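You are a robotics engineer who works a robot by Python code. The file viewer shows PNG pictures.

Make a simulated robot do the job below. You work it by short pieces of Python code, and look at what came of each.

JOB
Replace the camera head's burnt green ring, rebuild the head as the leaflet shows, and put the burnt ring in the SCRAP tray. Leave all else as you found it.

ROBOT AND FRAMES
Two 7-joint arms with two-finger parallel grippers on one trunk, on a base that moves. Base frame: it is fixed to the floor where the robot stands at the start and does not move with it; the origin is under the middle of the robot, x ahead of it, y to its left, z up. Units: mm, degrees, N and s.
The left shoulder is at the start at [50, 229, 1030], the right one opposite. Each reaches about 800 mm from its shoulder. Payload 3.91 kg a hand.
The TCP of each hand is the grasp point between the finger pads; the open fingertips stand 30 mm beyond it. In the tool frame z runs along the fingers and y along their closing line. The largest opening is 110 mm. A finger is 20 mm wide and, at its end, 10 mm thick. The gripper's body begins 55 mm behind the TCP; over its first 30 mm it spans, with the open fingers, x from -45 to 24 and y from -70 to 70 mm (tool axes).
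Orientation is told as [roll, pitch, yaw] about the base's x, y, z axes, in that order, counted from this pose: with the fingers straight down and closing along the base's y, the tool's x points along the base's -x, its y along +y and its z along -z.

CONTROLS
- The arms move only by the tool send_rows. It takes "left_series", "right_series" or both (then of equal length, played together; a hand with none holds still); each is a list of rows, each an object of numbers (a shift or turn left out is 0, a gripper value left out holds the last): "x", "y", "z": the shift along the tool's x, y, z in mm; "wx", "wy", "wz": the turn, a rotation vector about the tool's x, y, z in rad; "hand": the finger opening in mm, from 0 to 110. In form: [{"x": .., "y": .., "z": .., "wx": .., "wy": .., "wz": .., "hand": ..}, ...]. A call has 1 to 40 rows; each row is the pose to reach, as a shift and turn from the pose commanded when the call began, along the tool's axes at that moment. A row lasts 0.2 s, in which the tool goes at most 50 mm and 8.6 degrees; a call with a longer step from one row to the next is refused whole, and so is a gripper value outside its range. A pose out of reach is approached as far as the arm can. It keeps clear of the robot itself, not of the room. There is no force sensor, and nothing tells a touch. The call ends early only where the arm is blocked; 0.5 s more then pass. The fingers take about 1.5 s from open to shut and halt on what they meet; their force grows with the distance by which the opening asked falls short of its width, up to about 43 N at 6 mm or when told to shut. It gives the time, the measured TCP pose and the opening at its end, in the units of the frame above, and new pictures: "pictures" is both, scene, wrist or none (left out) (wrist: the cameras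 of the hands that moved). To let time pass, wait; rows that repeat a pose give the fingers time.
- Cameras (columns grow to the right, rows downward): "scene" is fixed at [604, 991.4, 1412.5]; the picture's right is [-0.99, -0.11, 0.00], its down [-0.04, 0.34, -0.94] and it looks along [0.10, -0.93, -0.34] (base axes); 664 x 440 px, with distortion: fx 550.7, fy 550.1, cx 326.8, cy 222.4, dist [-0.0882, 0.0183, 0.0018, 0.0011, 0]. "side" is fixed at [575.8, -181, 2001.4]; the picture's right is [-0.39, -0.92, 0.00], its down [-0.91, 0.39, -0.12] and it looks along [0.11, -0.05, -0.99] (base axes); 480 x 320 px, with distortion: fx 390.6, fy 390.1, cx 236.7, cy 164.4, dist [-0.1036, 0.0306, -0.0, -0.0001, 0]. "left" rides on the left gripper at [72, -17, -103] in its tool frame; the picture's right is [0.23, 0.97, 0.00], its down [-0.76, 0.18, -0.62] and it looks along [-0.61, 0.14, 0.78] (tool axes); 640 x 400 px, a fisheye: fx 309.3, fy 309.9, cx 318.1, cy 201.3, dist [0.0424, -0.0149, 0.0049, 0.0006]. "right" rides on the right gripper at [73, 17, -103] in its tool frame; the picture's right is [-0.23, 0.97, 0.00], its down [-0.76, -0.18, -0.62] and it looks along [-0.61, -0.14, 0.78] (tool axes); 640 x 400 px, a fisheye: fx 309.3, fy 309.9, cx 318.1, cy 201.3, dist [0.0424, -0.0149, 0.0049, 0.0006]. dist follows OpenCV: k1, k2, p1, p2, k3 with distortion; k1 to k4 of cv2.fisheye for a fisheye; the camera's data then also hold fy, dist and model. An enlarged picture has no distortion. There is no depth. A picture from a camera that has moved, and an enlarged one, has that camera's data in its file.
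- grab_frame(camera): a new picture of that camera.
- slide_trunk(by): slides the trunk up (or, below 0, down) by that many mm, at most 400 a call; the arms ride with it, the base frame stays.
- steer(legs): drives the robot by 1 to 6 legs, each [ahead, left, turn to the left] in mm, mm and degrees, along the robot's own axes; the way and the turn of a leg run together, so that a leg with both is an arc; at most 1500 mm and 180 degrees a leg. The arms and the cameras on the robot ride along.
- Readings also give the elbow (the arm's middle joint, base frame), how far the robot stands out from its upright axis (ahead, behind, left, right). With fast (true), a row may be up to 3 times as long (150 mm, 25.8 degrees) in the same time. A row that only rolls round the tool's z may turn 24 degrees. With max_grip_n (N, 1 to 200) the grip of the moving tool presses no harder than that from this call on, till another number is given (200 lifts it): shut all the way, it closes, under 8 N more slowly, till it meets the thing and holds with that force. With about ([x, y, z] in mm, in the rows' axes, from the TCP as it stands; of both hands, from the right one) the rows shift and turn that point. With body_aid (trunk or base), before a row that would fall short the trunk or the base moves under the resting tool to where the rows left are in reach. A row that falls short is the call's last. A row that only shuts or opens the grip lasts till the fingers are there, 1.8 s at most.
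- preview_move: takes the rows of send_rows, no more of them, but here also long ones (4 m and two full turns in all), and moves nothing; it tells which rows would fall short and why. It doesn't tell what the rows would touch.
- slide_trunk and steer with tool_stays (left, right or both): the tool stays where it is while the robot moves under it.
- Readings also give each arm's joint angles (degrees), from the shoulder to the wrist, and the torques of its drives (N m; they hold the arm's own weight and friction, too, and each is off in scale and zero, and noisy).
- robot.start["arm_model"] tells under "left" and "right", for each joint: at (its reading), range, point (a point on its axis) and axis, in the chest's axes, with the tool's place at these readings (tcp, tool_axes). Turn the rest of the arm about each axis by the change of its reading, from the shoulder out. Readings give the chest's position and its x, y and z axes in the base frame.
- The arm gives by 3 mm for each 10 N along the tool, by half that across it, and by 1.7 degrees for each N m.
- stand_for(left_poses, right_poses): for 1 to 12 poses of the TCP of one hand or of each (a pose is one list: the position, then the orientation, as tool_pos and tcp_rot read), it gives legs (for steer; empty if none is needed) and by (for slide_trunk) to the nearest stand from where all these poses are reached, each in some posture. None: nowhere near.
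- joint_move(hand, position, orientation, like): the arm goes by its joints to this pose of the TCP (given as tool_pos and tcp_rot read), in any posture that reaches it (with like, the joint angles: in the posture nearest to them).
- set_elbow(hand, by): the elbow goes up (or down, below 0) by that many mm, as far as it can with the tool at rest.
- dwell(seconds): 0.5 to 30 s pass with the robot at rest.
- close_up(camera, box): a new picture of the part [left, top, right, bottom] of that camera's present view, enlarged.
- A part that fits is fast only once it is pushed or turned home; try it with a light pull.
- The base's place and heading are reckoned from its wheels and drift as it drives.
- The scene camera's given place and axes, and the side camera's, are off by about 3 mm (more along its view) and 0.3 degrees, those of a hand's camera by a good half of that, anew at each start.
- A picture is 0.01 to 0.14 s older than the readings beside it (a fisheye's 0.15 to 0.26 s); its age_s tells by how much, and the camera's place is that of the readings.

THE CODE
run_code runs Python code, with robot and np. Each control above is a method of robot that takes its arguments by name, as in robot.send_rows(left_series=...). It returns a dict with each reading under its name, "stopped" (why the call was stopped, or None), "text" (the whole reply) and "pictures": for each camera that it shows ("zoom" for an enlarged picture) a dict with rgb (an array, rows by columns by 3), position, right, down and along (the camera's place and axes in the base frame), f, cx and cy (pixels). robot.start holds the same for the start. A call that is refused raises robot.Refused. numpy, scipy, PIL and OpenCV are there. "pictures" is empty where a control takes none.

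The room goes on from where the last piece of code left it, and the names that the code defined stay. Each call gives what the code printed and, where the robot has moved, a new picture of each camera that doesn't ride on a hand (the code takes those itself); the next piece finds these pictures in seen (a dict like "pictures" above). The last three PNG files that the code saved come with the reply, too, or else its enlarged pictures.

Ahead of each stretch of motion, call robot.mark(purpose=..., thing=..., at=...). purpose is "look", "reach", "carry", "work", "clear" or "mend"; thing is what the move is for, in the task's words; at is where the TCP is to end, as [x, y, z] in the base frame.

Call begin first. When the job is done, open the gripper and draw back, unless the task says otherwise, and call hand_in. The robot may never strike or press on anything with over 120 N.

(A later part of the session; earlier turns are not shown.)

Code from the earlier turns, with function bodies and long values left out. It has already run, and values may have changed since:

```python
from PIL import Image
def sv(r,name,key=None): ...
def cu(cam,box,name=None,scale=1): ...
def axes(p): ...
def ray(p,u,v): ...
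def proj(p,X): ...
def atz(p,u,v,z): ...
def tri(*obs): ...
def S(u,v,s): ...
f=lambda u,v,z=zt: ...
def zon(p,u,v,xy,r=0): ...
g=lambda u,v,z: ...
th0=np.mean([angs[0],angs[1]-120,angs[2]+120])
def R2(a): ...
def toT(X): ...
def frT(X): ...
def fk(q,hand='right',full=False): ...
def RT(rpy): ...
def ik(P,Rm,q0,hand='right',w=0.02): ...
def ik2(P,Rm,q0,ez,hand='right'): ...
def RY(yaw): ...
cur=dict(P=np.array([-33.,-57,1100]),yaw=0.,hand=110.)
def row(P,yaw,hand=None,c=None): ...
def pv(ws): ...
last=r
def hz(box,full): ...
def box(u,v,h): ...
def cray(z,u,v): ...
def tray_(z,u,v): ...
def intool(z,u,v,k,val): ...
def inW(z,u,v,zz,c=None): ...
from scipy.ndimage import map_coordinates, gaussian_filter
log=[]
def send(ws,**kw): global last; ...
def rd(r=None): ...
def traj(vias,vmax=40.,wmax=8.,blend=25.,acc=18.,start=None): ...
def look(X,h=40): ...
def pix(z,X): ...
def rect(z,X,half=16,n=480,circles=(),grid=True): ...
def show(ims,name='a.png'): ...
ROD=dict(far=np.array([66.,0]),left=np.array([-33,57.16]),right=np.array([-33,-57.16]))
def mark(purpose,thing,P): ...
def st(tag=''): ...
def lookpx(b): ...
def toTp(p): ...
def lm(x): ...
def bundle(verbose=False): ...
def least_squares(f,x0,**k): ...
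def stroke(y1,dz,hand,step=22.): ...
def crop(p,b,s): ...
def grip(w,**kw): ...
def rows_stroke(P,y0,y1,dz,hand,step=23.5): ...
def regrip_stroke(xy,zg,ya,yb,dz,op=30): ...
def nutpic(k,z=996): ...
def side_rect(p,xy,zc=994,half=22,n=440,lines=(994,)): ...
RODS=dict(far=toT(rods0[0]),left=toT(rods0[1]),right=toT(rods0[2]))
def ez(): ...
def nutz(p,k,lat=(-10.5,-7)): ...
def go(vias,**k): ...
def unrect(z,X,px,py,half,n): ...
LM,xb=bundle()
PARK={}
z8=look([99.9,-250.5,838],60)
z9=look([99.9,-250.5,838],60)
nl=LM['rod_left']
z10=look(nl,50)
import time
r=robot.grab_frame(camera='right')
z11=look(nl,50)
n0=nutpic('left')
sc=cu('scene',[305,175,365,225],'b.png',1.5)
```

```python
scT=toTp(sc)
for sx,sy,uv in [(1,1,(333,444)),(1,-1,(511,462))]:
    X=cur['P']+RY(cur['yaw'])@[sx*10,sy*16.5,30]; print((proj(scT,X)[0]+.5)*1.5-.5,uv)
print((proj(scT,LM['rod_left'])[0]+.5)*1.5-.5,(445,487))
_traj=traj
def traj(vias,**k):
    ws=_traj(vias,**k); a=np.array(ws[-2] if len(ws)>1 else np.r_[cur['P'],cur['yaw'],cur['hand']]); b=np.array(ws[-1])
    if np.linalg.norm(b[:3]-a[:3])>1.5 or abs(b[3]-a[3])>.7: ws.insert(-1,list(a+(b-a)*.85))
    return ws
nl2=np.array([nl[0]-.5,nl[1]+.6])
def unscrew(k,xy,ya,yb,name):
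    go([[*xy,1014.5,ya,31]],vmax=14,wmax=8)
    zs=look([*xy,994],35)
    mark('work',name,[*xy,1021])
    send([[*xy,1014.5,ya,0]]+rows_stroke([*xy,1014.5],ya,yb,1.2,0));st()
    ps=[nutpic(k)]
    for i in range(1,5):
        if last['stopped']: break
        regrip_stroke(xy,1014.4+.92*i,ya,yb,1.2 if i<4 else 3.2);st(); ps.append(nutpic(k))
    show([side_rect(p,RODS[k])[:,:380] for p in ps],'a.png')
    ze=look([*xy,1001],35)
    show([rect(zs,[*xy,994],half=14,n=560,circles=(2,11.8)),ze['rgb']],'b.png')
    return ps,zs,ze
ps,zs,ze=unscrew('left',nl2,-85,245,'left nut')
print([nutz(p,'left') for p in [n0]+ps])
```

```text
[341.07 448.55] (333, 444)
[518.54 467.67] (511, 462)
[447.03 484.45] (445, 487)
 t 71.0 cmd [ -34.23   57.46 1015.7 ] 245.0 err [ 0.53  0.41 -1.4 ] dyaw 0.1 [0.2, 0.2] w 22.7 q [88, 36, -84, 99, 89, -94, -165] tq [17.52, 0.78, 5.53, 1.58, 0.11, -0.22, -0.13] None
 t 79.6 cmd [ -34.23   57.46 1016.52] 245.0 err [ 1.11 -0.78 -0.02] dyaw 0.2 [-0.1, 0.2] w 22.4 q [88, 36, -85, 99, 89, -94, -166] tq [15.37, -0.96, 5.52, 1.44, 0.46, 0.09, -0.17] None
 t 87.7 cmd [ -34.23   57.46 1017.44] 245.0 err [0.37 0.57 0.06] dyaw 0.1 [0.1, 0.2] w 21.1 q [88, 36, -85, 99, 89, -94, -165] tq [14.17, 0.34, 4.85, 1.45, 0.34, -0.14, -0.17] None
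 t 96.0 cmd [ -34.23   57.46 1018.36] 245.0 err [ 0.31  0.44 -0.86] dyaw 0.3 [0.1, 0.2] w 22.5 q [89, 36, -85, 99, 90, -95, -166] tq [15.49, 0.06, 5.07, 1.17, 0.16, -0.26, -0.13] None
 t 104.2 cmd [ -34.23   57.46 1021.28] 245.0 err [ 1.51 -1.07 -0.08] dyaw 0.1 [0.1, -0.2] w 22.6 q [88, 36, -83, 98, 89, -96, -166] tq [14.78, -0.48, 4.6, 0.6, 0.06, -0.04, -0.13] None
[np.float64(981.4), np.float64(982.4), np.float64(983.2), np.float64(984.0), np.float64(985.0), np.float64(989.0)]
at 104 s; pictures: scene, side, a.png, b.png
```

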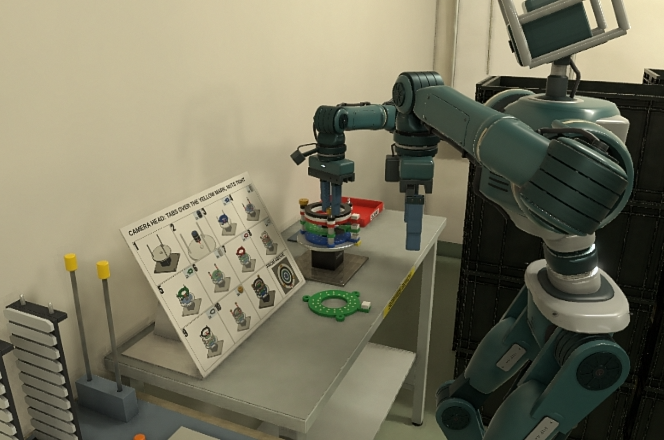

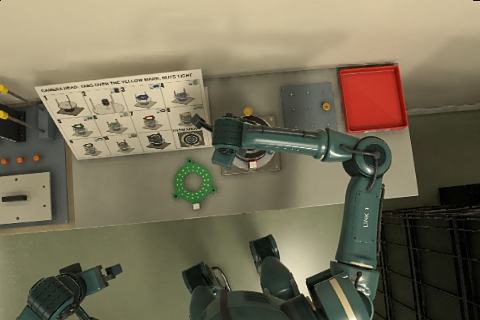

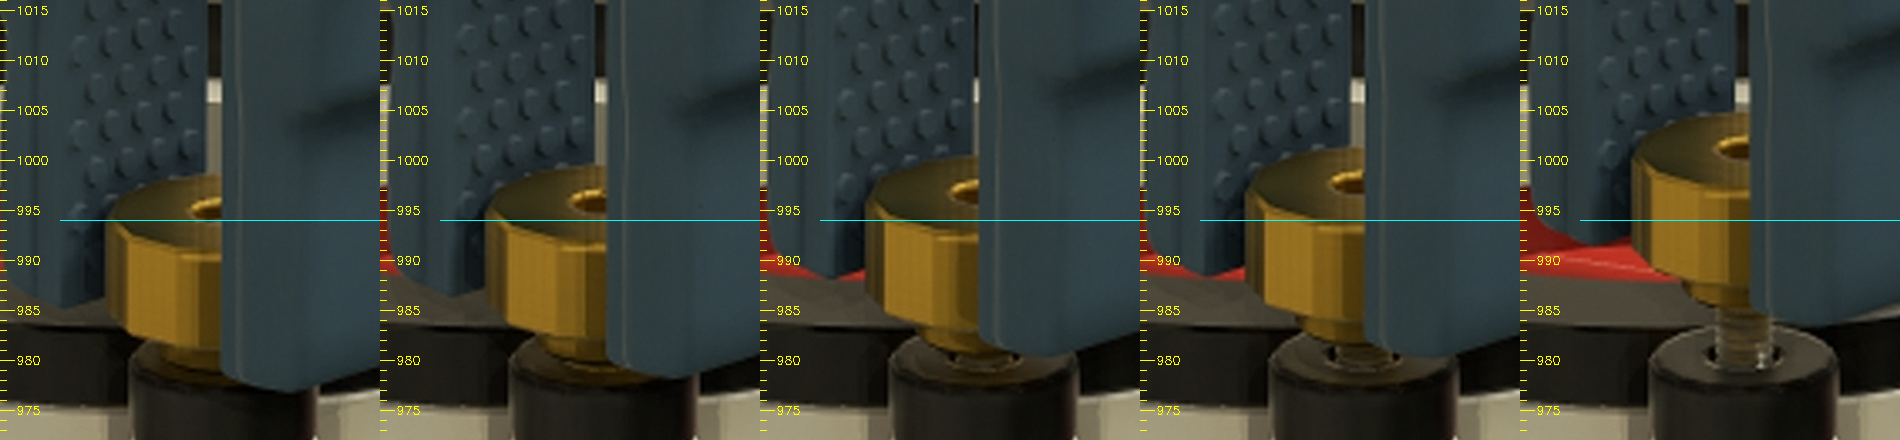

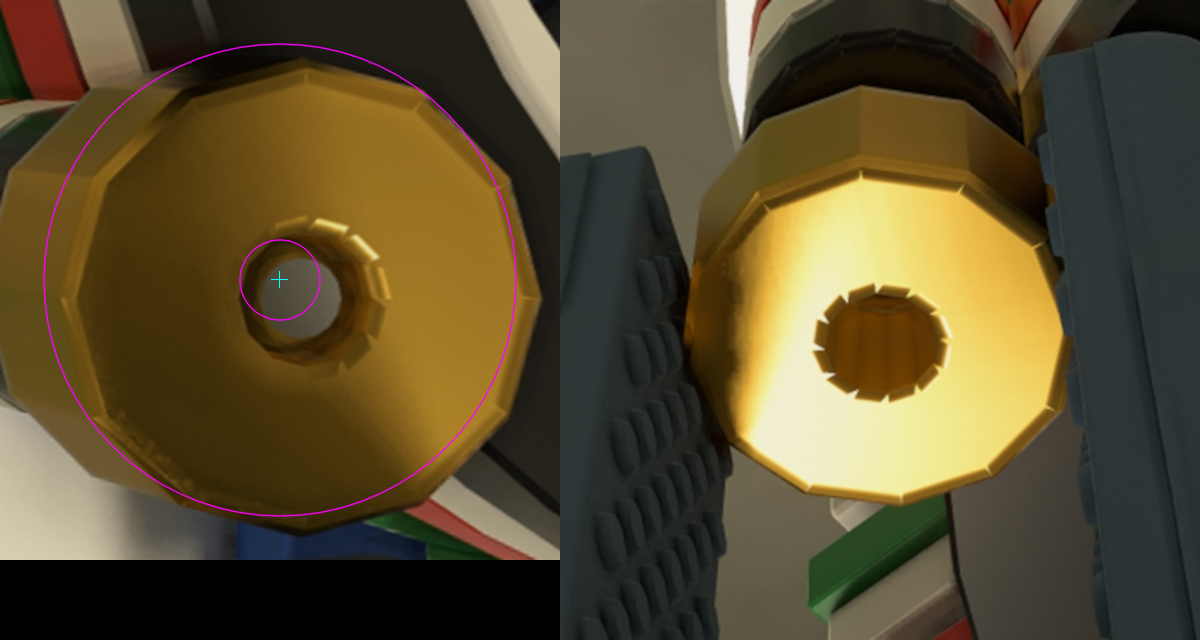

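```python
pg=LM['p11']
mark('carry','left nut',[pg[0],pg[1],859.2])
go([[*nl2,1056,243,0,25],[70,-150,1045,130,0],[pg[0],pg[1],950,92,0],[pg[0],pg[1],893,90,0]],blend=22,wmax=8.3);st()
def pegview(pg,top,r=11.8):
    z=look((np.array(pg)+cur['P']-[0,0,top])/2,50)
    show([z['rgb'],rect(z,pg,half=7,n=280,circles=(1.2,)),rect(z,[*cur['P'][:2],cur['P'][2]-top],half=14,n=560,circles=(3.2,r))],'a.png'); return z
z7=pegview(pg,19.9)
```

```text
t 109.3 cmd [  99.77 -200.26  893.  ] 90.0 err [-1.85 -1.1  -1.1 ] dyaw 0.1 [-0.2, -0.2] w 22.6 q [76, 58, -87, 71, 86, -79, -59] tq [14.0, 2.92, 4.38, 1.12, -0.06, 0.03, -0.19] None
at 109 s; pictures: scene, side, a.png
```

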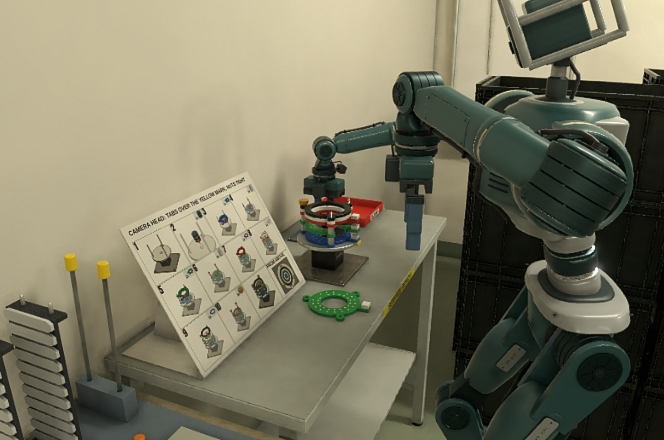

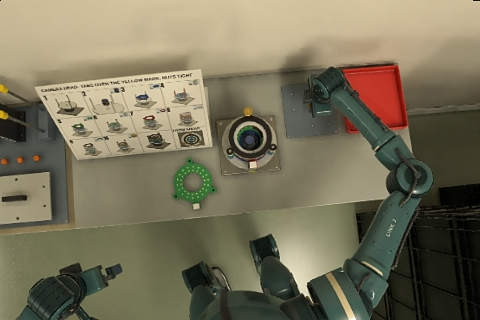

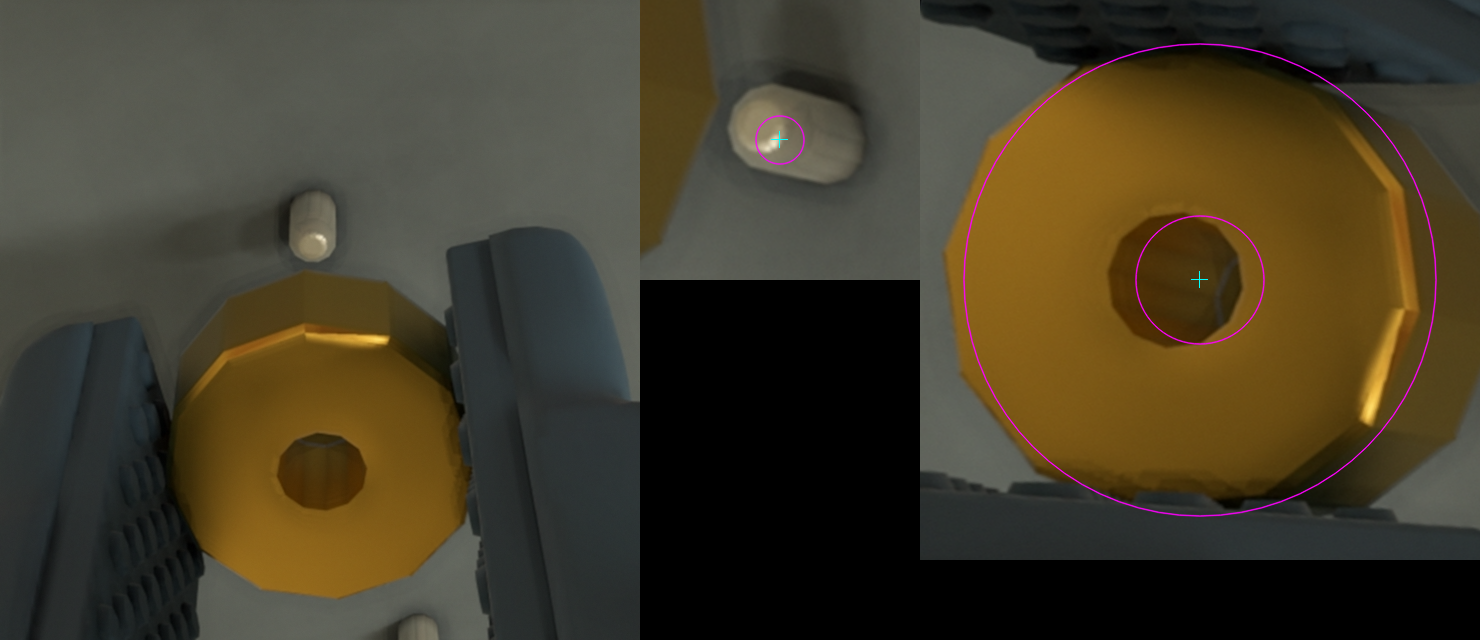

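```python
Q=np.array([pg[0]+.4,pg[1]+.1])
go([[*Q,872,90,0],[*Q,859.1,90,0,8]],vmax=20,wmax=8);st()
z8=look([*Q,838],60)
PARK['nut_left']=(cur['P'].copy(),90)
mark('clear','left nut',[*Q,900])
grip(31)
z9=look([*Q,838],60)
nf=LM['rod_far']
print(pv([[*Q,930,90],[90,-120,1050,20],[nf[0],nf[1],1050,-100],[nf[0],nf[1],1014.5,-105],[nf[0],nf[1],1014.5,60],[nf[0],nf[1],1014.5,225]]))
show([z8['rgb'],z9['rgb']],'b.png')
if abs(ez())<2.5:
    mark('reach','far nut',[nf[0],nf[1],1014.5])
    go([[*Q,935,88,31],[92,-150,1040,20,31],[nf[0],nf[1],1056,-95,31],[nf[0],nf[1],1027,-105,31]],wmax=8.3,blend=26);st()
    z10=look(nf,50)
    show([z10['rgb'],rect(z10,[*nf[:2],994],half=14,n=560,circles=(2,11.8))],'a.png')
```

```text
t 110.6 cmd [ 100.17 -200.16  859.1 ] 90.0 err [-2.77 -2.2   0.6 ] dyaw 0.1 [-0.2, -0.2] w 22.6 q [72, 56, -87, 68, 85, -75, -60] tq [13.63, 2.2, 4.06, 0.66, -0.03, -0.03, -0.2] None
every row is in reach
 t 117.1 cmd [  65.35   -0.17 1027.  ] -105.0 err [-0.99  0.8  -1.1 ] dyaw 0.1 [0.2, 0.0] w 31.4 q [90, 38, -84, 79, 89, -96, 163] tq [16.59, 0.59, 4.46, 0.92, -0.13, 0.05, -0.15] None
at 117 s; pictures: scene, side, b.png, a.png
```

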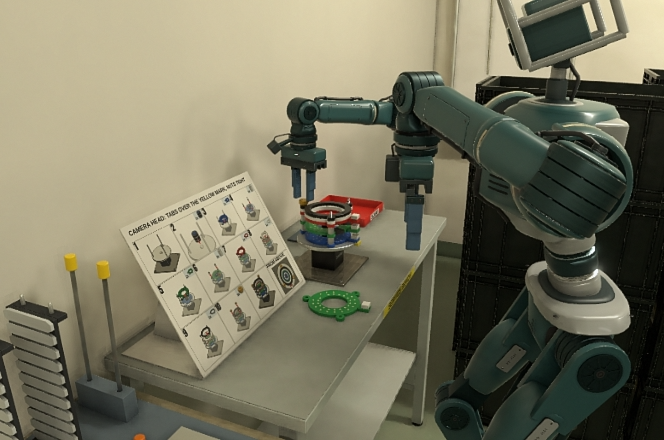

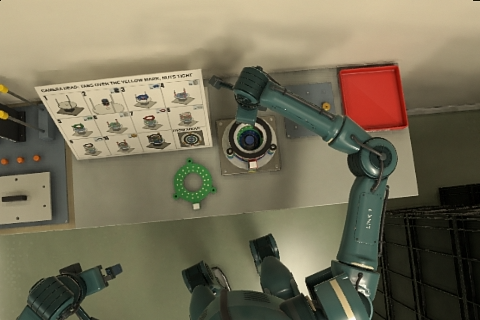

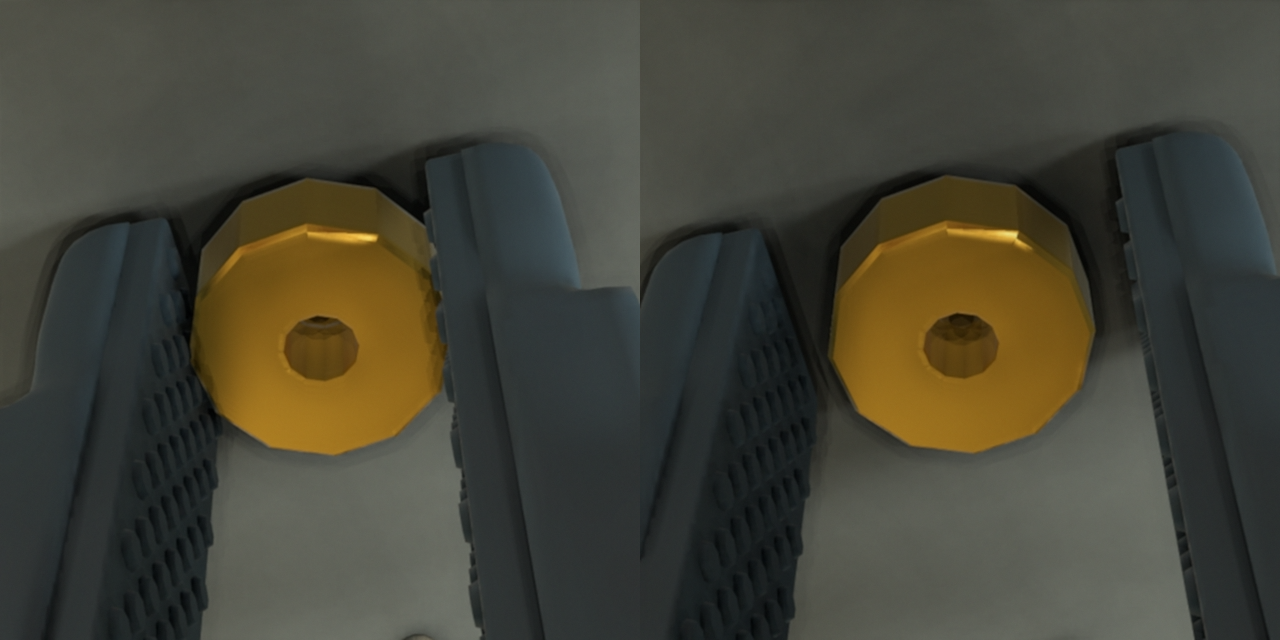

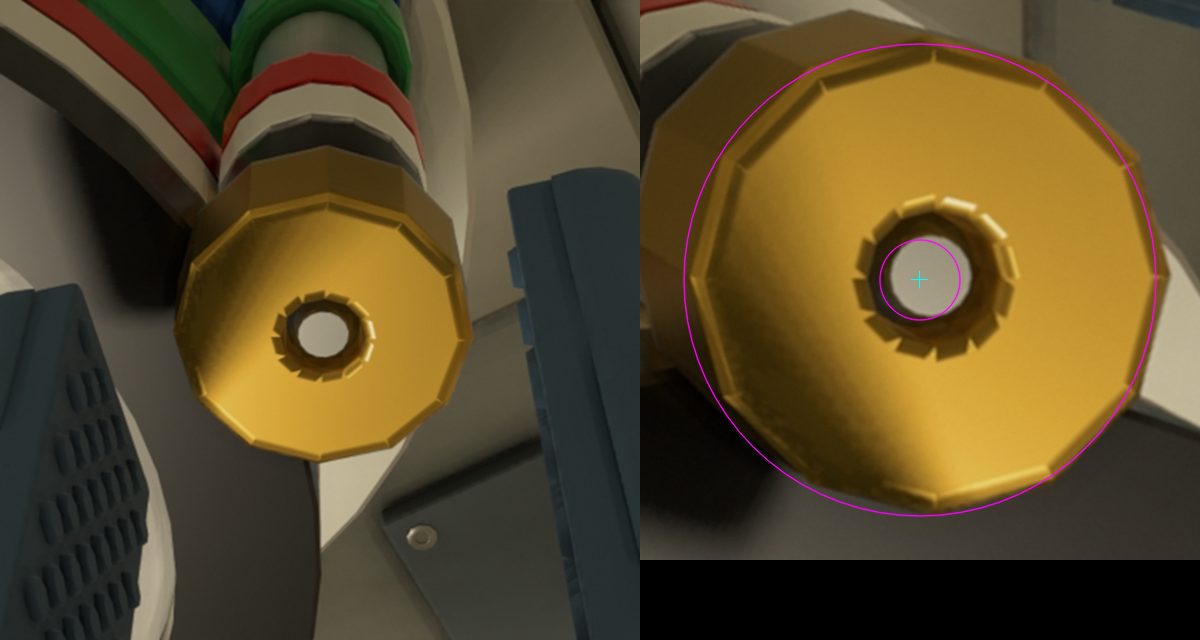

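```python
n0=nutpic('far')
nf2=np.array([nf[0]+.1,nf[1]-.3])
ps,zs,ze=unscrew('far',nf2,-105,225,'far nut')
print([nutz(p,'far') for p in [n0]+ps])
```

```text
t 122.0 cmd [  65.45   -0.47 1015.7 ] 225.0 err [-0.01 -0.66 -0.8 ] dyaw 0.3 [-0.1, -0.1] w 21.1 q [89, 38, -85, 79, 89, -94, -167] tq [16.17, 0.63, 4.67, 0.69, -0.2, -0.18, -0.21] None
 t 130.1 cmd [  65.45   -0.47 1016.52] 225.0 err [-0.52 -1.03 -1.02] dyaw 0.4 [-0.1, -0.3] w 22.0 q [89, 38, -85, 78, 88, -94, -167] tq [18.79, 0.01, 5.42, 0.16, -0.65, 0.26, -0.18] None
 t 138.3 cmd [  65.45   -0.47 1017.44] 225.0 err [-0.33 -0.65  0.26] dyaw -0.0 [0.0, 0.0] w 22.4 q [90, 38, -86, 79, 89, -94, -167] tq [16.99, 0.38, 4.45, 0.62, -0.11, -0.01, -0.22] None
 t 147.2 cmd [  65.45   -0.47 1018.36] 225.0 err [-0.36 -0.55 -0.96] dyaw -0.0 [-0.1, -0.2] w 21.3 q [89, 38, -86, 79, 89, -94, -167] tq [19.97, 0.05, 5.81, 0.5, -0.55, 0.28, -0.2] None
 t 155.9 cmd [  65.45   -0.47 1021.28] 225.0 err [-0.46 -1.22 -0.88] dyaw 0.3 [-0.1, -0.1] w 22.5 q [90, 38, -86, 79, 89, -94, -167] tq [16.98, -0.03, 4.81, 0.93, -0.07, -0.08, -0.17] None
[np.float64(980.6), np.float64(980.2), np.float64(980.2), np.float64(980.2), np.float64(980.0), np.float64(980.4)]
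at 156 s; pictures: scene, side, a.png, b.png
```

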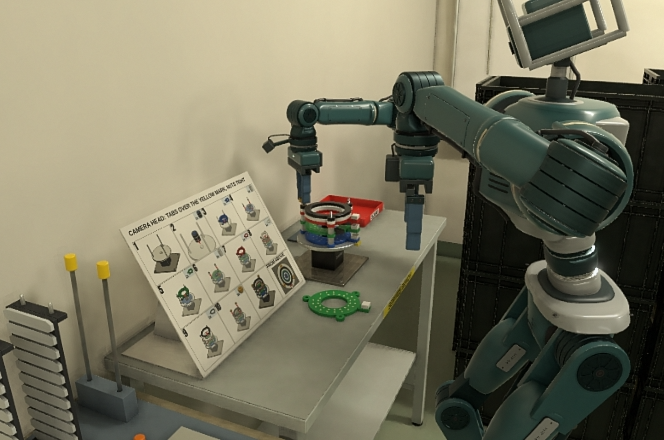

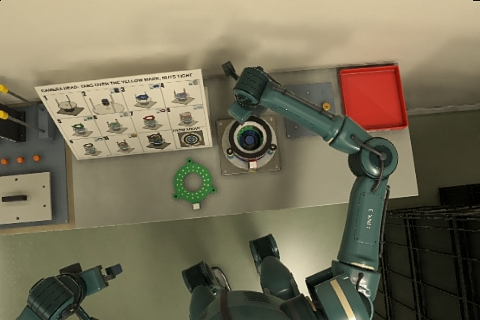

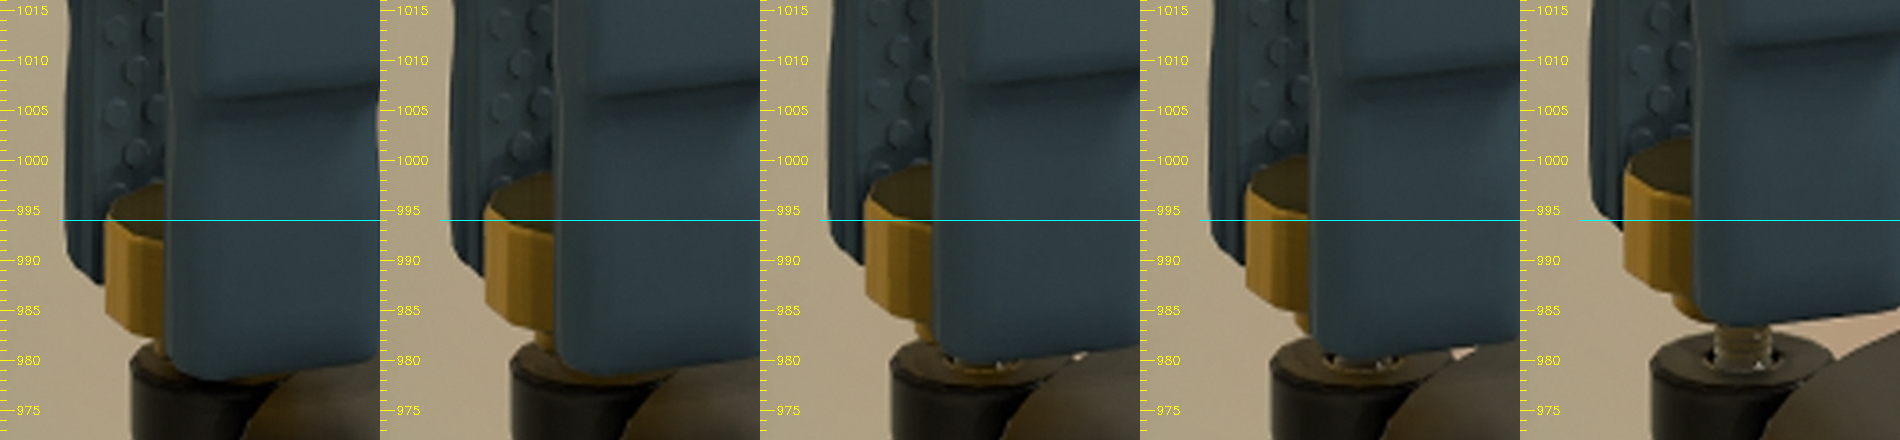

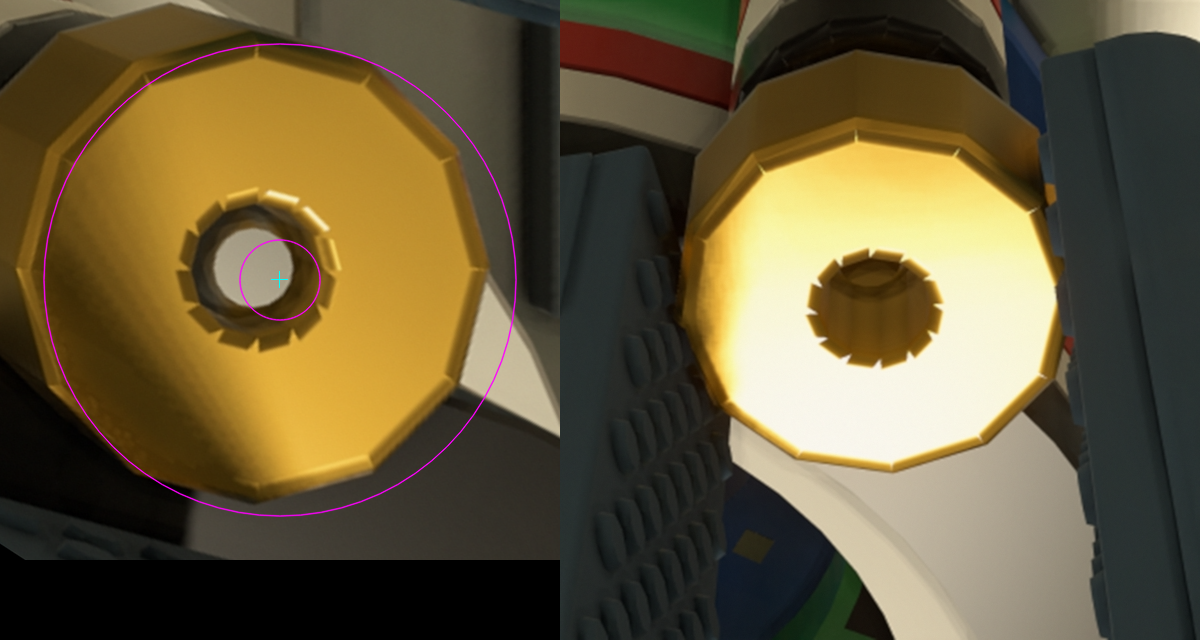

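```python
pg=LM['p10']
mark('carry','far nut',[pg[0],pg[1],860])
go([[*nf2,1027,225,0]],vmax=6,wmax=8);st()
p=nutpic('far',1002)
show([side_rect(p,RODS['far'],zc=998)],'a.png')
```

```text
t 156.6 cmd [  65.45   -0.47 1027.  ] 225.0 err [-0.36 -0.87 -0.6 ] dyaw 0.2 [-0.2, -0.1] w 22.5 q [91, 38, -85, 78, 90, -95, -167] tq [17.67, -0.37, 4.59, 0.72, -0.12, -0.08, -0.18] None
at 157 s; pictures: scene, side, a.png
```

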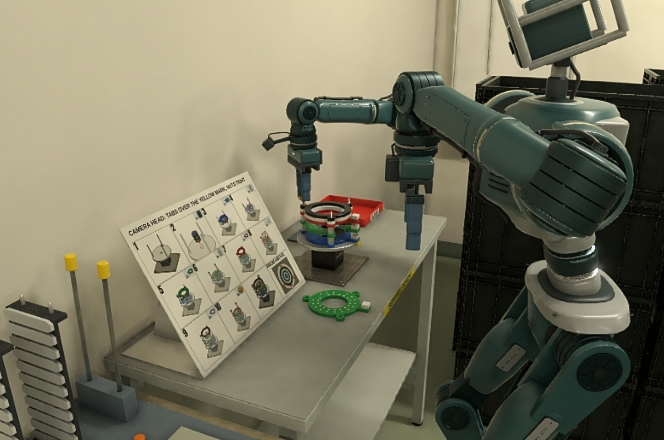

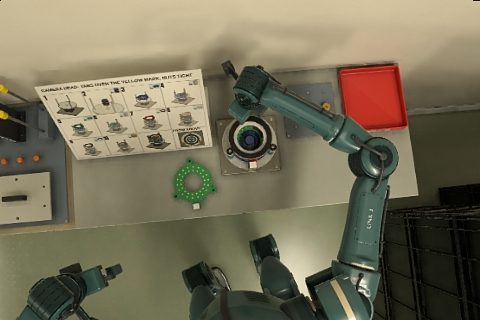

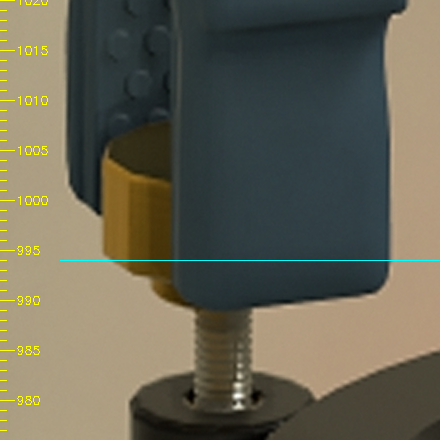

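```python
go([[*nf2,1056,222,0,25],[pg[0],pg[1]+10,1045,130,0],[pg[0],pg[1],960,92,0],[pg[0],pg[1],895,90,0]],blend=22,wmax=8.3);st()
z7=pegview(pg,21.6)
```

```text
t 161.0 cmd [  99.7  -150.26  895.  ] 90.0 err [-4.35 -1.71 -1.8 ] dyaw 0.3 [0.2, -0.1] w 22.5 q [77, 52, -88, 72, 85, -80, -53] tq [15.27, 1.36, 4.26, 0.95, -0.17, -0.04, -0.17] None
at 161 s; pictures: scene, side, a.png
```

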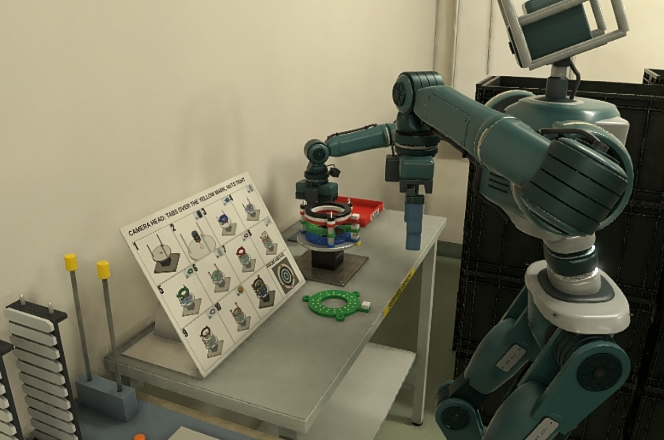

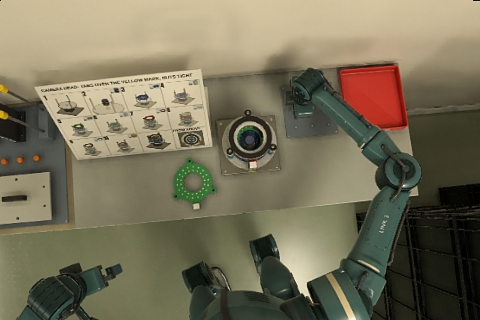

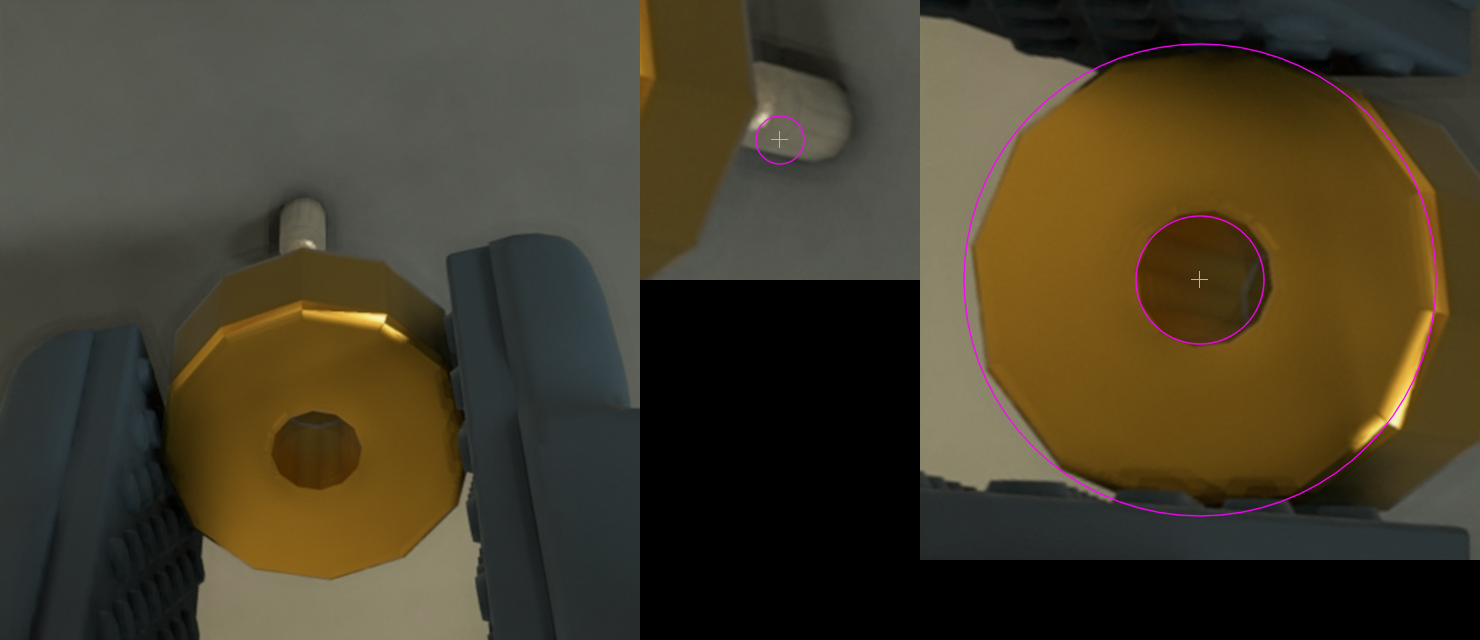

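```python
def dwell(s=.5):
    global last
    last=robot.dwell(seconds=s); return last
print(last['chest position'],last['chest axes'])
dwell();st();print(last['chest position'],last['chest axes'])
z7=pegview(pg,21.6)
```

```text
[254.1, -82.3, 1184.6] [[1.0, -0.0083, -0.0001], [0.0083, 1.0, 0.0], [0.0001, 0.0, 1.0]]
 t 161.5 cmd [  99.7  -150.26  895.  ] 90.0 err [-4.41 -1.52 -1.4 ] dyaw 0.3 [0.2, -0.1] w 22.5 q [77, 52, -88, 72, 85, -80, -53] tq [15.53, 1.81, 4.35, 0.81, -0.04, -0.04, -0.16] None
[254.1, -82.2, 1184.6] [[1.0, -0.0083, 0.0], [0.0083, 1.0, 0.0], [0.0, 0.0, 1.0]]
at 162 s; pictures: scene, side, a.png
```

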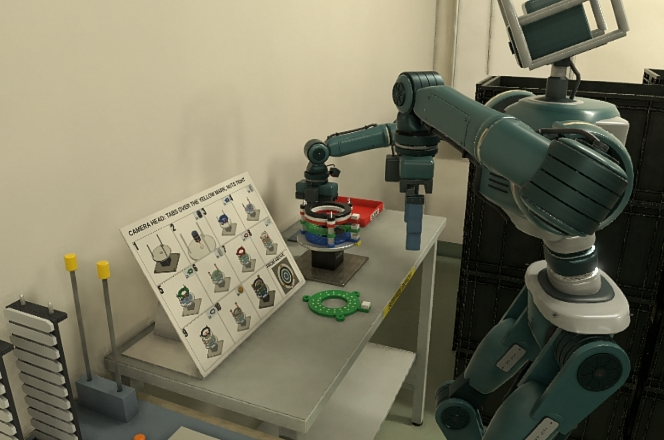

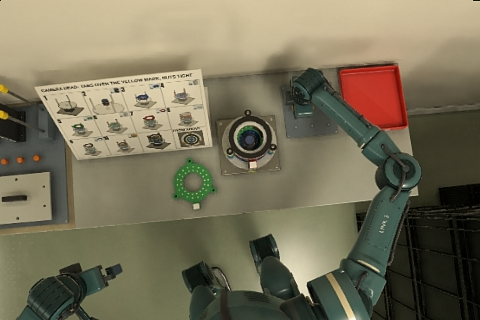

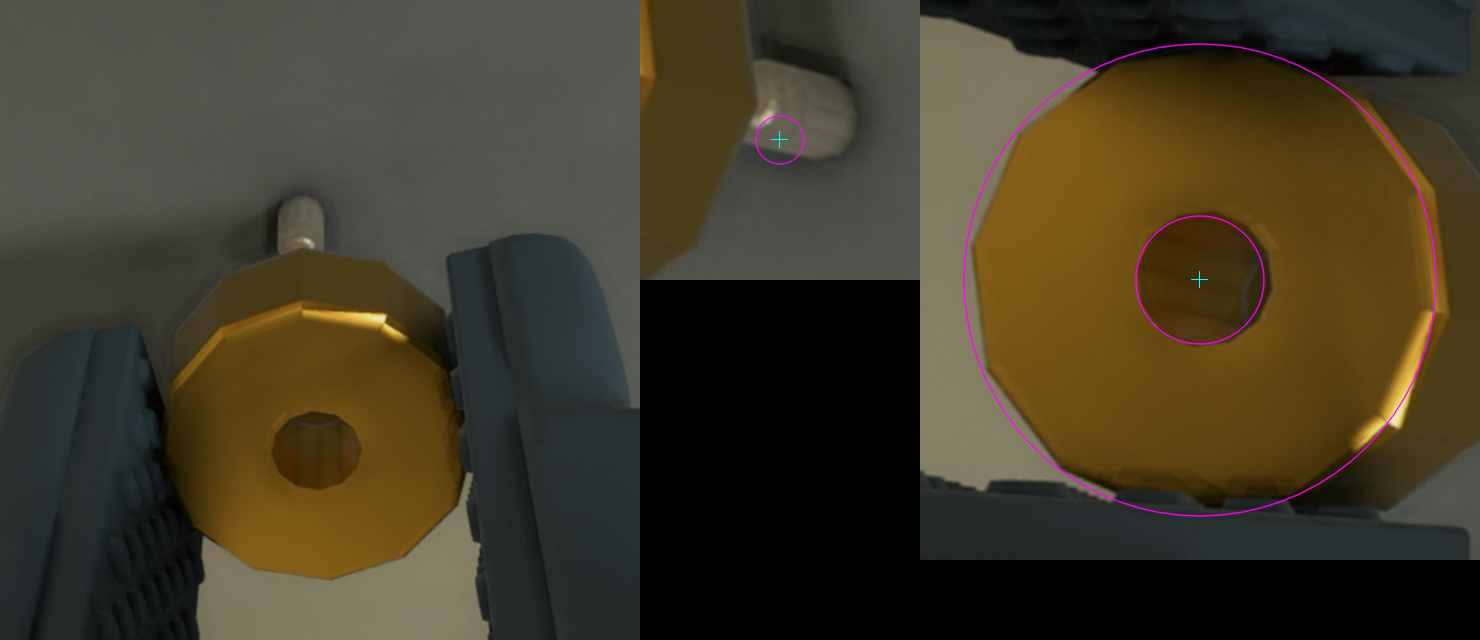

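```python
def perr(P,r):
    p=toT(r['right_tool_pos']); return p-np.r_[R2(-.45)@P[:2],P[2]]-[-4.2,-4.2,0]
for P,y,r in log:
    print(r['t'],P.round(1),y,perr(P,r).round(1),r['chest position'],r['right_tcp_rot'][:2],round((r['right_tcp_rot'][2]-th0-y+180)%360-180,1))
```

```text
15.2 [ -33.   -57.2 1042. ] -95.0 [ 0.1 -0.1 -0.1] [253.9, -83.8, 1189.2] [-0.1, -0.1] -0.5
16.3 [ -33.9  -57.1 1014.5] -100.0 [ 0.6 -0.5  1. ] [253.8, -83.8, 1189.3] [-0.4, -0.2] -0.2
16.8 [ -33.9  -57.1 1014.5] -100.0 [ 0.4 -0.5  0.7] [253.9, -83.9, 1189.2] [0.0, 0.2] -0.2
20.4 [ -33.9  -57.1 1016.5] 230.0 [-0.5 -0.1 -0.7] [253.3, -83.8, 1186.8] [0.0, 0.1] -0.4
24.5 [ -33.9  -57.1 1015.2] -100.0 [0.5 1.6 0.8] [253.0, -82.2, 1192.8] [-0.1, -0.1] -0.5
28.8 [ -33.9  -57.1 1018.1] 230.0 [ 0.   0.  -1.9] [255.0, -82.9, 1191.4] [0.0, 0.2] -0.3
33.0 [ -33.9  -57.1 1016.2] -100.0 [0.2 0.1 0.5] [253.5, -82.7, 1192.2] [-0.2, 0.1] -0.3
37.1 [ -33.9  -57.1 1019.4] 230.0 [-0.6 -0.1 -1.1] [254.4, -83.4, 1188.1] [0.2, 0.0] -0.4
41.1 [ -33.9  -57.1 1017.3] -100.0 [-0.9 -0.5  1.3] [254.6, -82.7, 1188.5] [0.0, 0.1] -0.5
45.2 [ -33.9  -57.1 1020.5] 230.0 [-0.1  0.7 -1.4] [254.4, -83.4, 1193.6] [-0.2, 0.0] -0.2
49.2 [ -33.9  -57.1 1018.2] -100.0 [-0.7  0.7 -0.9] [254.1, -84.4, 1190.7] [-0.2, 0.0] -0.4
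53.3 [ -33.9  -57.1 1021.4] 230.0 [ 0.7 -0.3 -0.3] [253.8, -83.2, 1191.8] [0.0, -0.2] -0.1
58.1 [ 100.1 -249.7  885. ] 90.0 [-1.5  0.7 -0.4] [253.8, -82.3, 1193.1] [-0.1, -0.1] -0.3
59.3 [  99.9 -250.5  858.4] 90.0 [-0.1  0.4  0.9] [253.5, -82.2, 1193.2] [0.0, -0.1] -0.3
59.9 [  99.9 -250.5  858.4] 90.0 [-0.7  0.7  0.1] [253.7, -82.3, 1193.1] [-0.1, 0.0] -0.3
65.3 [ -33.7   56.9 1032. ] -85.0 [-0.1  2.   0.5] [254.0, -83.4, 1191.4] [-0.2, 0.1] -0.5
66.3 [ -34.2   57.5 1014.5] -85.0 [ 0.   1.8 -0.9] [253.9, -83.6, 1188.1] [-0.1, 0.0] -0.4
71.0 [ -34.2   57.5 1015.7] 245.0 [-0.3  0.8 -1.4] [255.1, -82.9, 1189.9] [0.2, 0.2] -0.4
75.5 [ -34.2   57.5 1015.3] -85.0 [ 0.4 -0.3  1.2] [253.6, -82.7, 1190.2] [-0.2, 0.0] -0.4
79.6 [ -34.2   57.5 1016.5] 245.0 [ 0.3 -0.3 -0. ] [254.1, -83.0, 1189.9] [-0.1, 0.2] -0.3
83.7 [ -34.2   57.5 1016.2] -85.0 [ 0.5  1.  -0.7] [254.7, -82.4, 1192.5] [0.0, 0.1] -0.6
87.7 [ -34.2   57.5 1017.4] 245.0 [-0.5  1.   0.1] [253.2, -83.6, 1191.2] [0.1, 0.2] -0.4
92.0 [ -34.2   57.5 1017.2] -85.0 [-0.9  1.   0.3] [255.5, -83.0, 1185.0] [-0.1, 0.1] -0.7
96.0 [ -34.2   57.5 1018.4] 245.0 [-0.5  0.9 -0.9] [253.8, -83.2, 1185.2] [0.1, 0.2] -0.2
100.1 [ -34.2   57.5 1018.1] -85.0 [-0.9  1.1 -0.9] [254.0, -82.2, 1188.1] [0.0, -0.2] -0.5
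104.2 [ -34.2   57.5 1021.3] 245.0 [ 0.7 -0.6 -0.1] [254.1, -82.2, 1188.6] [0.1, -0.2] -0.4
109.3 [  99.8 -200.3  893. ] 90.0 [-0.7  0.4 -1.1] [253.7, -82.9, 1185.9] [-0.2, -0.2] -0.4
110.6 [ 100.2 -200.2  859.1] 90.0 [-1.6 -0.7  0.6] [253.5, -82.9, 1185.9] [-0.2, -0.2] -0.4
111.2 [ 100.2 -200.2  859.1] 90.0 [-1.6 -0.7  0.6] [253.5, -83.0, 1185.9] [0.0, -0.1] -0.3
117.1 [  65.3   -0.2 1027. ] -105.0 [-1.4  2.  -1.1] [253.4, -83.3, 1182.0] [0.2, 0.0] -0.4
117.9 [  65.4   -0.5 1014.5] -105.0 [-0.8 -0.6 -0.4] [253.4, -83.3, 1182.0] [0.2, 0.0] -0.4
122.0 [  65.4   -0.5 1015.7] 225.0 [-0.4  0.6 -0.8] [254.2, -81.6, 1187.8] [-0.1, -0.1] -0.2
126.0 [  65.4   -0.5 1015.3] -105.0 [-0.3 -0.   0.2] [253.1, -83.9, 1187.8] [0.0, -0.1] -0.6
130.1 [  65.4   -0.5 1016.5] 225.0 [-0.9  0.2 -1. ] [254.4, -82.3, 1188.8] [-0.1, -0.3] -0.1
134.2 [  65.4   -0.5 1016.2] -105.0 [-0.9  0.8  1.7] [253.1, -82.6, 1187.7] [-0.2, 0.0] -0.6
138.3 [  65.4   -0.5 1017.4] 225.0 [-0.7  0.6  0.3] [255.4, -83.5, 1186.9] [0.0, 0.0] -0.5
142.3 [  65.4   -0.5 1017.2] -105.0 [-0.5  0.4 -1.5] [253.7, -82.4, 1185.4] [0.0, -0.1] -0.5
147.2 [  65.4   -0.5 1018.4] 225.0 [-0.8  0.7 -1. ] [253.8, -83.1, 1188.0] [-0.1, -0.2] -0.5
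151.8 [  65.4   -0.5 1018.1] -105.0 [-0.9  0.1  0.5] [253.9, -83.0, 1188.2] [-0.1, 0.0] -0.3
155.9 [  65.4   -0.5 1021.3] 225.0 [-0.9 -0.  -0.9] [254.1, -82.2, 1184.4] [-0.1, -0.1] -0.2
156.6 [  65.4   -0.5 1027. ] 225.0 [-0.8  0.3 -0.6] [254.1, -82.2, 1184.4] [-0.2, -0.1] -0.3
161.0 [  99.7 -150.3  895. ] 90.0 [-3.6 -0.2 -1.8] [254.1, -82.3, 1184.6] [0.2, -0.1] -0.2
at 162 s; pictures: none, as the robot has not moved
```

```python
Q=np.array([pg[0]+.9,pg[1]+1.0])
go([[*Q,874,90,0],[*Q,860.7,90,0,7]],vmax=18,wmax=8)
def st(tag=''):
    p,dy,rp=rd()
    print(tag,'t',last['t'],'cmd',cur['P'],round(cur['yaw'],1),'err',perr(cur['P'],last)-[-.4,.4,0],'dyaw %.1f'%(dy+.4),rp,'w',last['right_width'],'q',np.round(last['right_joint angles']).astype(int).tolist(),'tq',last['right_joint torques'],last['stopped'])
st()
z8=look([*Q,838],60)
ims=[z8['rgb']]
for k in ('p00','p20'):
    ims.append(rect(look(LM[k],30),LM[k],half=8,n=320,circles=(1.2,3)))
show(ims,'a.png')
```

```text
t 162.8 cmd [ 100.6  -149.26  860.7 ] 90.0 err [ 0.56 -0.7   0.8 ] dyaw 0.2 [0.2, -0.1] w 22.5 q [75, 50, -91, 69, 86, -75, -54] tq [14.36, 1.36, 3.82, 0.84, -0.1, 0.05, -0.17] None
at 163 s; pictures: scene, side, a.png
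```

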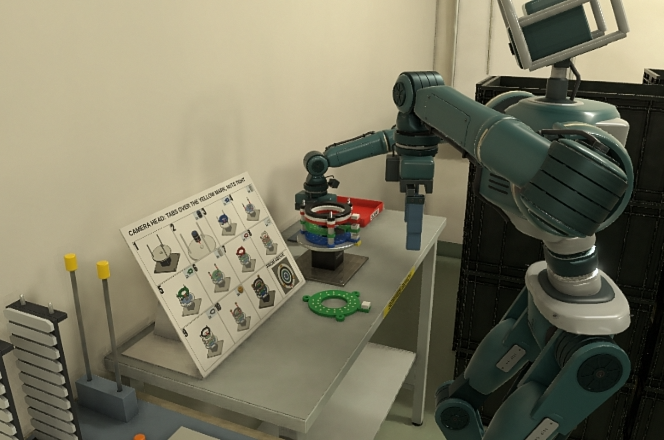

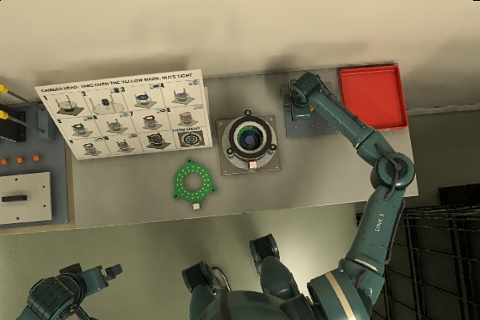

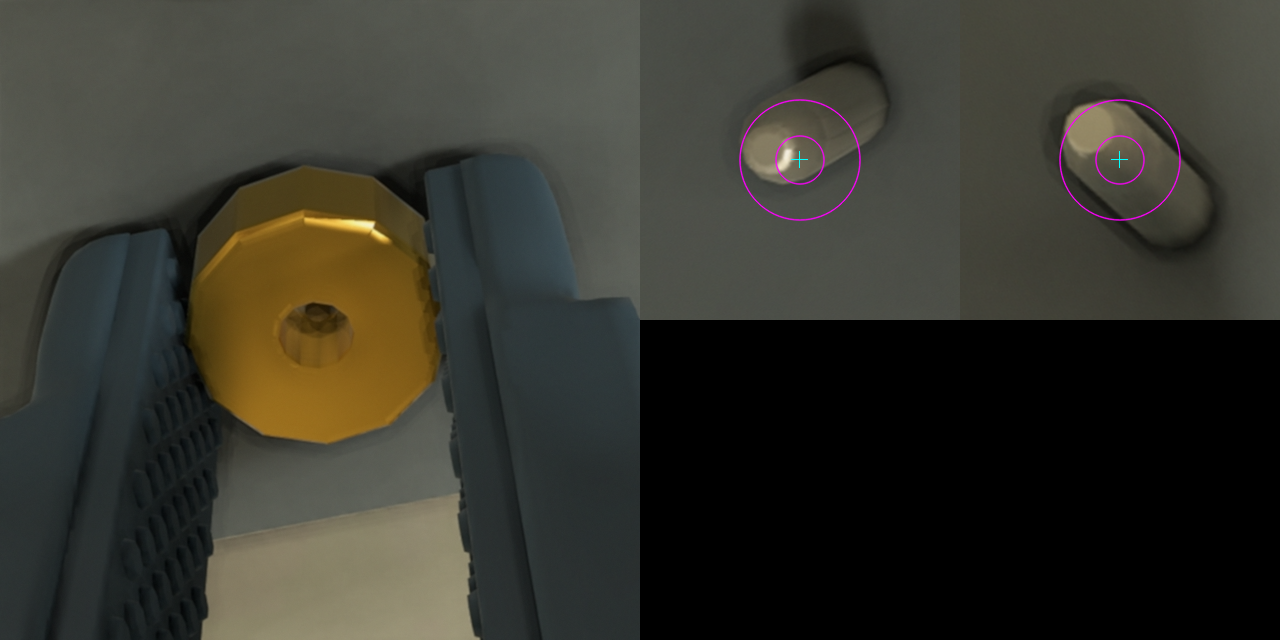

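```python
PARK['nut_far']=(cur['P'].copy(),90)
mark('clear','far nut',[*Q,900]); grip(31)
z9=look([*Q,838],60)
HC=np.mean([LM['rod_'+k][:2] for k in ROD],0); print(HC)
mark('reach','black ring',[HC[0],HC[1]+50.4,1004.8])
go([[*Q,950,88,31],[80,-120,1045,55,30],[HC[0],HC[1]+50.4,1052,3,27],[HC[0],HC[1]+50.4,1028,0,27]],wmax=8.3,blend=24);st()
def fitcirc(z,X,r,half=None,srch=2.5,sign=0,extra=()):
    """centre of a circle of radius r on the plane through X, near X"""
    half=half or max([r]+[e for e in extra])+srch+2; k=20; n=int(2*half*k)
    im=rect(z,X,half=half,n=n,grid=False).astype(np.float32); k=n/2/half
    im=gaussian_filter(im,(1.5,1.5,0)); gy,gx=np.gradient(im,axis=(0,1))
    c=(n-1)/2; a=np.linspace(0,2*np.pi,72,endpoint=False)
    def score(cx,cy):
        tot=0
        for rr in (r,)+tuple(extra):
            X_=cx[...,None]+rr*k*np.cos(a); Y_=cy[...,None]+rr*k*np.sin(a); xi=np.clip(np.round(X_).astype(int),0,n-1); yi=np.clip(np.round(Y_).astype(int),0,n-1)
            gr=gx[yi,xi]*np.cos(a)[:,None]+gy[yi,xi]*np.sin(a)[:,None]; gt=-gx[yi,xi]*np.sin(a)[:,None]+gy[yi,xi]*np.cos(a)[:,None]
            m=np.maximum(np.linalg.norm(gr,axis=-1)-np.linalg.norm(gt,axis=-1),0)
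            if sign and rr==r: m=m*(np.sign(gr.sum(-1))==sign)
            tot=tot+np.sqrt(m).mean(-1)
        return tot
    s=np.arange(-srch*k,srch*k+1,1.); cx,cy=np.meshgrid(c+s,c+s); sc_=gaussian_filter(score(cx,cy),1); i=np.unravel_index(sc_.argmax(),sc_.shape)
    return np.array([X[0]-(cy[i]-c)/k,X[1]-(cx[i]-c)/k,X[2]]),float(sc_[i])
def rodsview(name='a.png',keys=('far','left','right'),zt=993.7):
    out={};ims=[]
    for k in keys:
        X=np.r_[LM['rod_'+k][:2],zt]; z=look(X,26); c,s=fitcirc(z,X,2.0,sign=-1); out[k]=(z,c)
        print(k,'off',(c-X)[:2],'score %.2f'%s); ims.append(rect(z,c,half=12,n=400,circles=(2,)))
    show(ims,name); return out
rv=rodsview()
Image.fromarray(robot.grab_frame(camera='right')['pictures']['right']['rgb']).save('b.png')
show([z9['rgb']],'c.png')
```

```text
[-0.65 -0.26]
 t 167.0 cmd [  -0.65   50.14 1028.  ] 0.0 err [-0.77 -0.62  0.4 ] dyaw 0.1 [-0.1, 0.1] w 28.0 q [92, 36, -87, 91, 92, -94, 73] tq [15.37, -0.23, 4.87, 0.84, -0.06, -0.02, -0.17] None
far off [-1.75  2.05] score 0.56
left off [-0.15  1.85] score 1.62
right off [-0.7   1.45] score 1.94
at 167 s; pictures: scene, side, a.png, b.png, c.png
```

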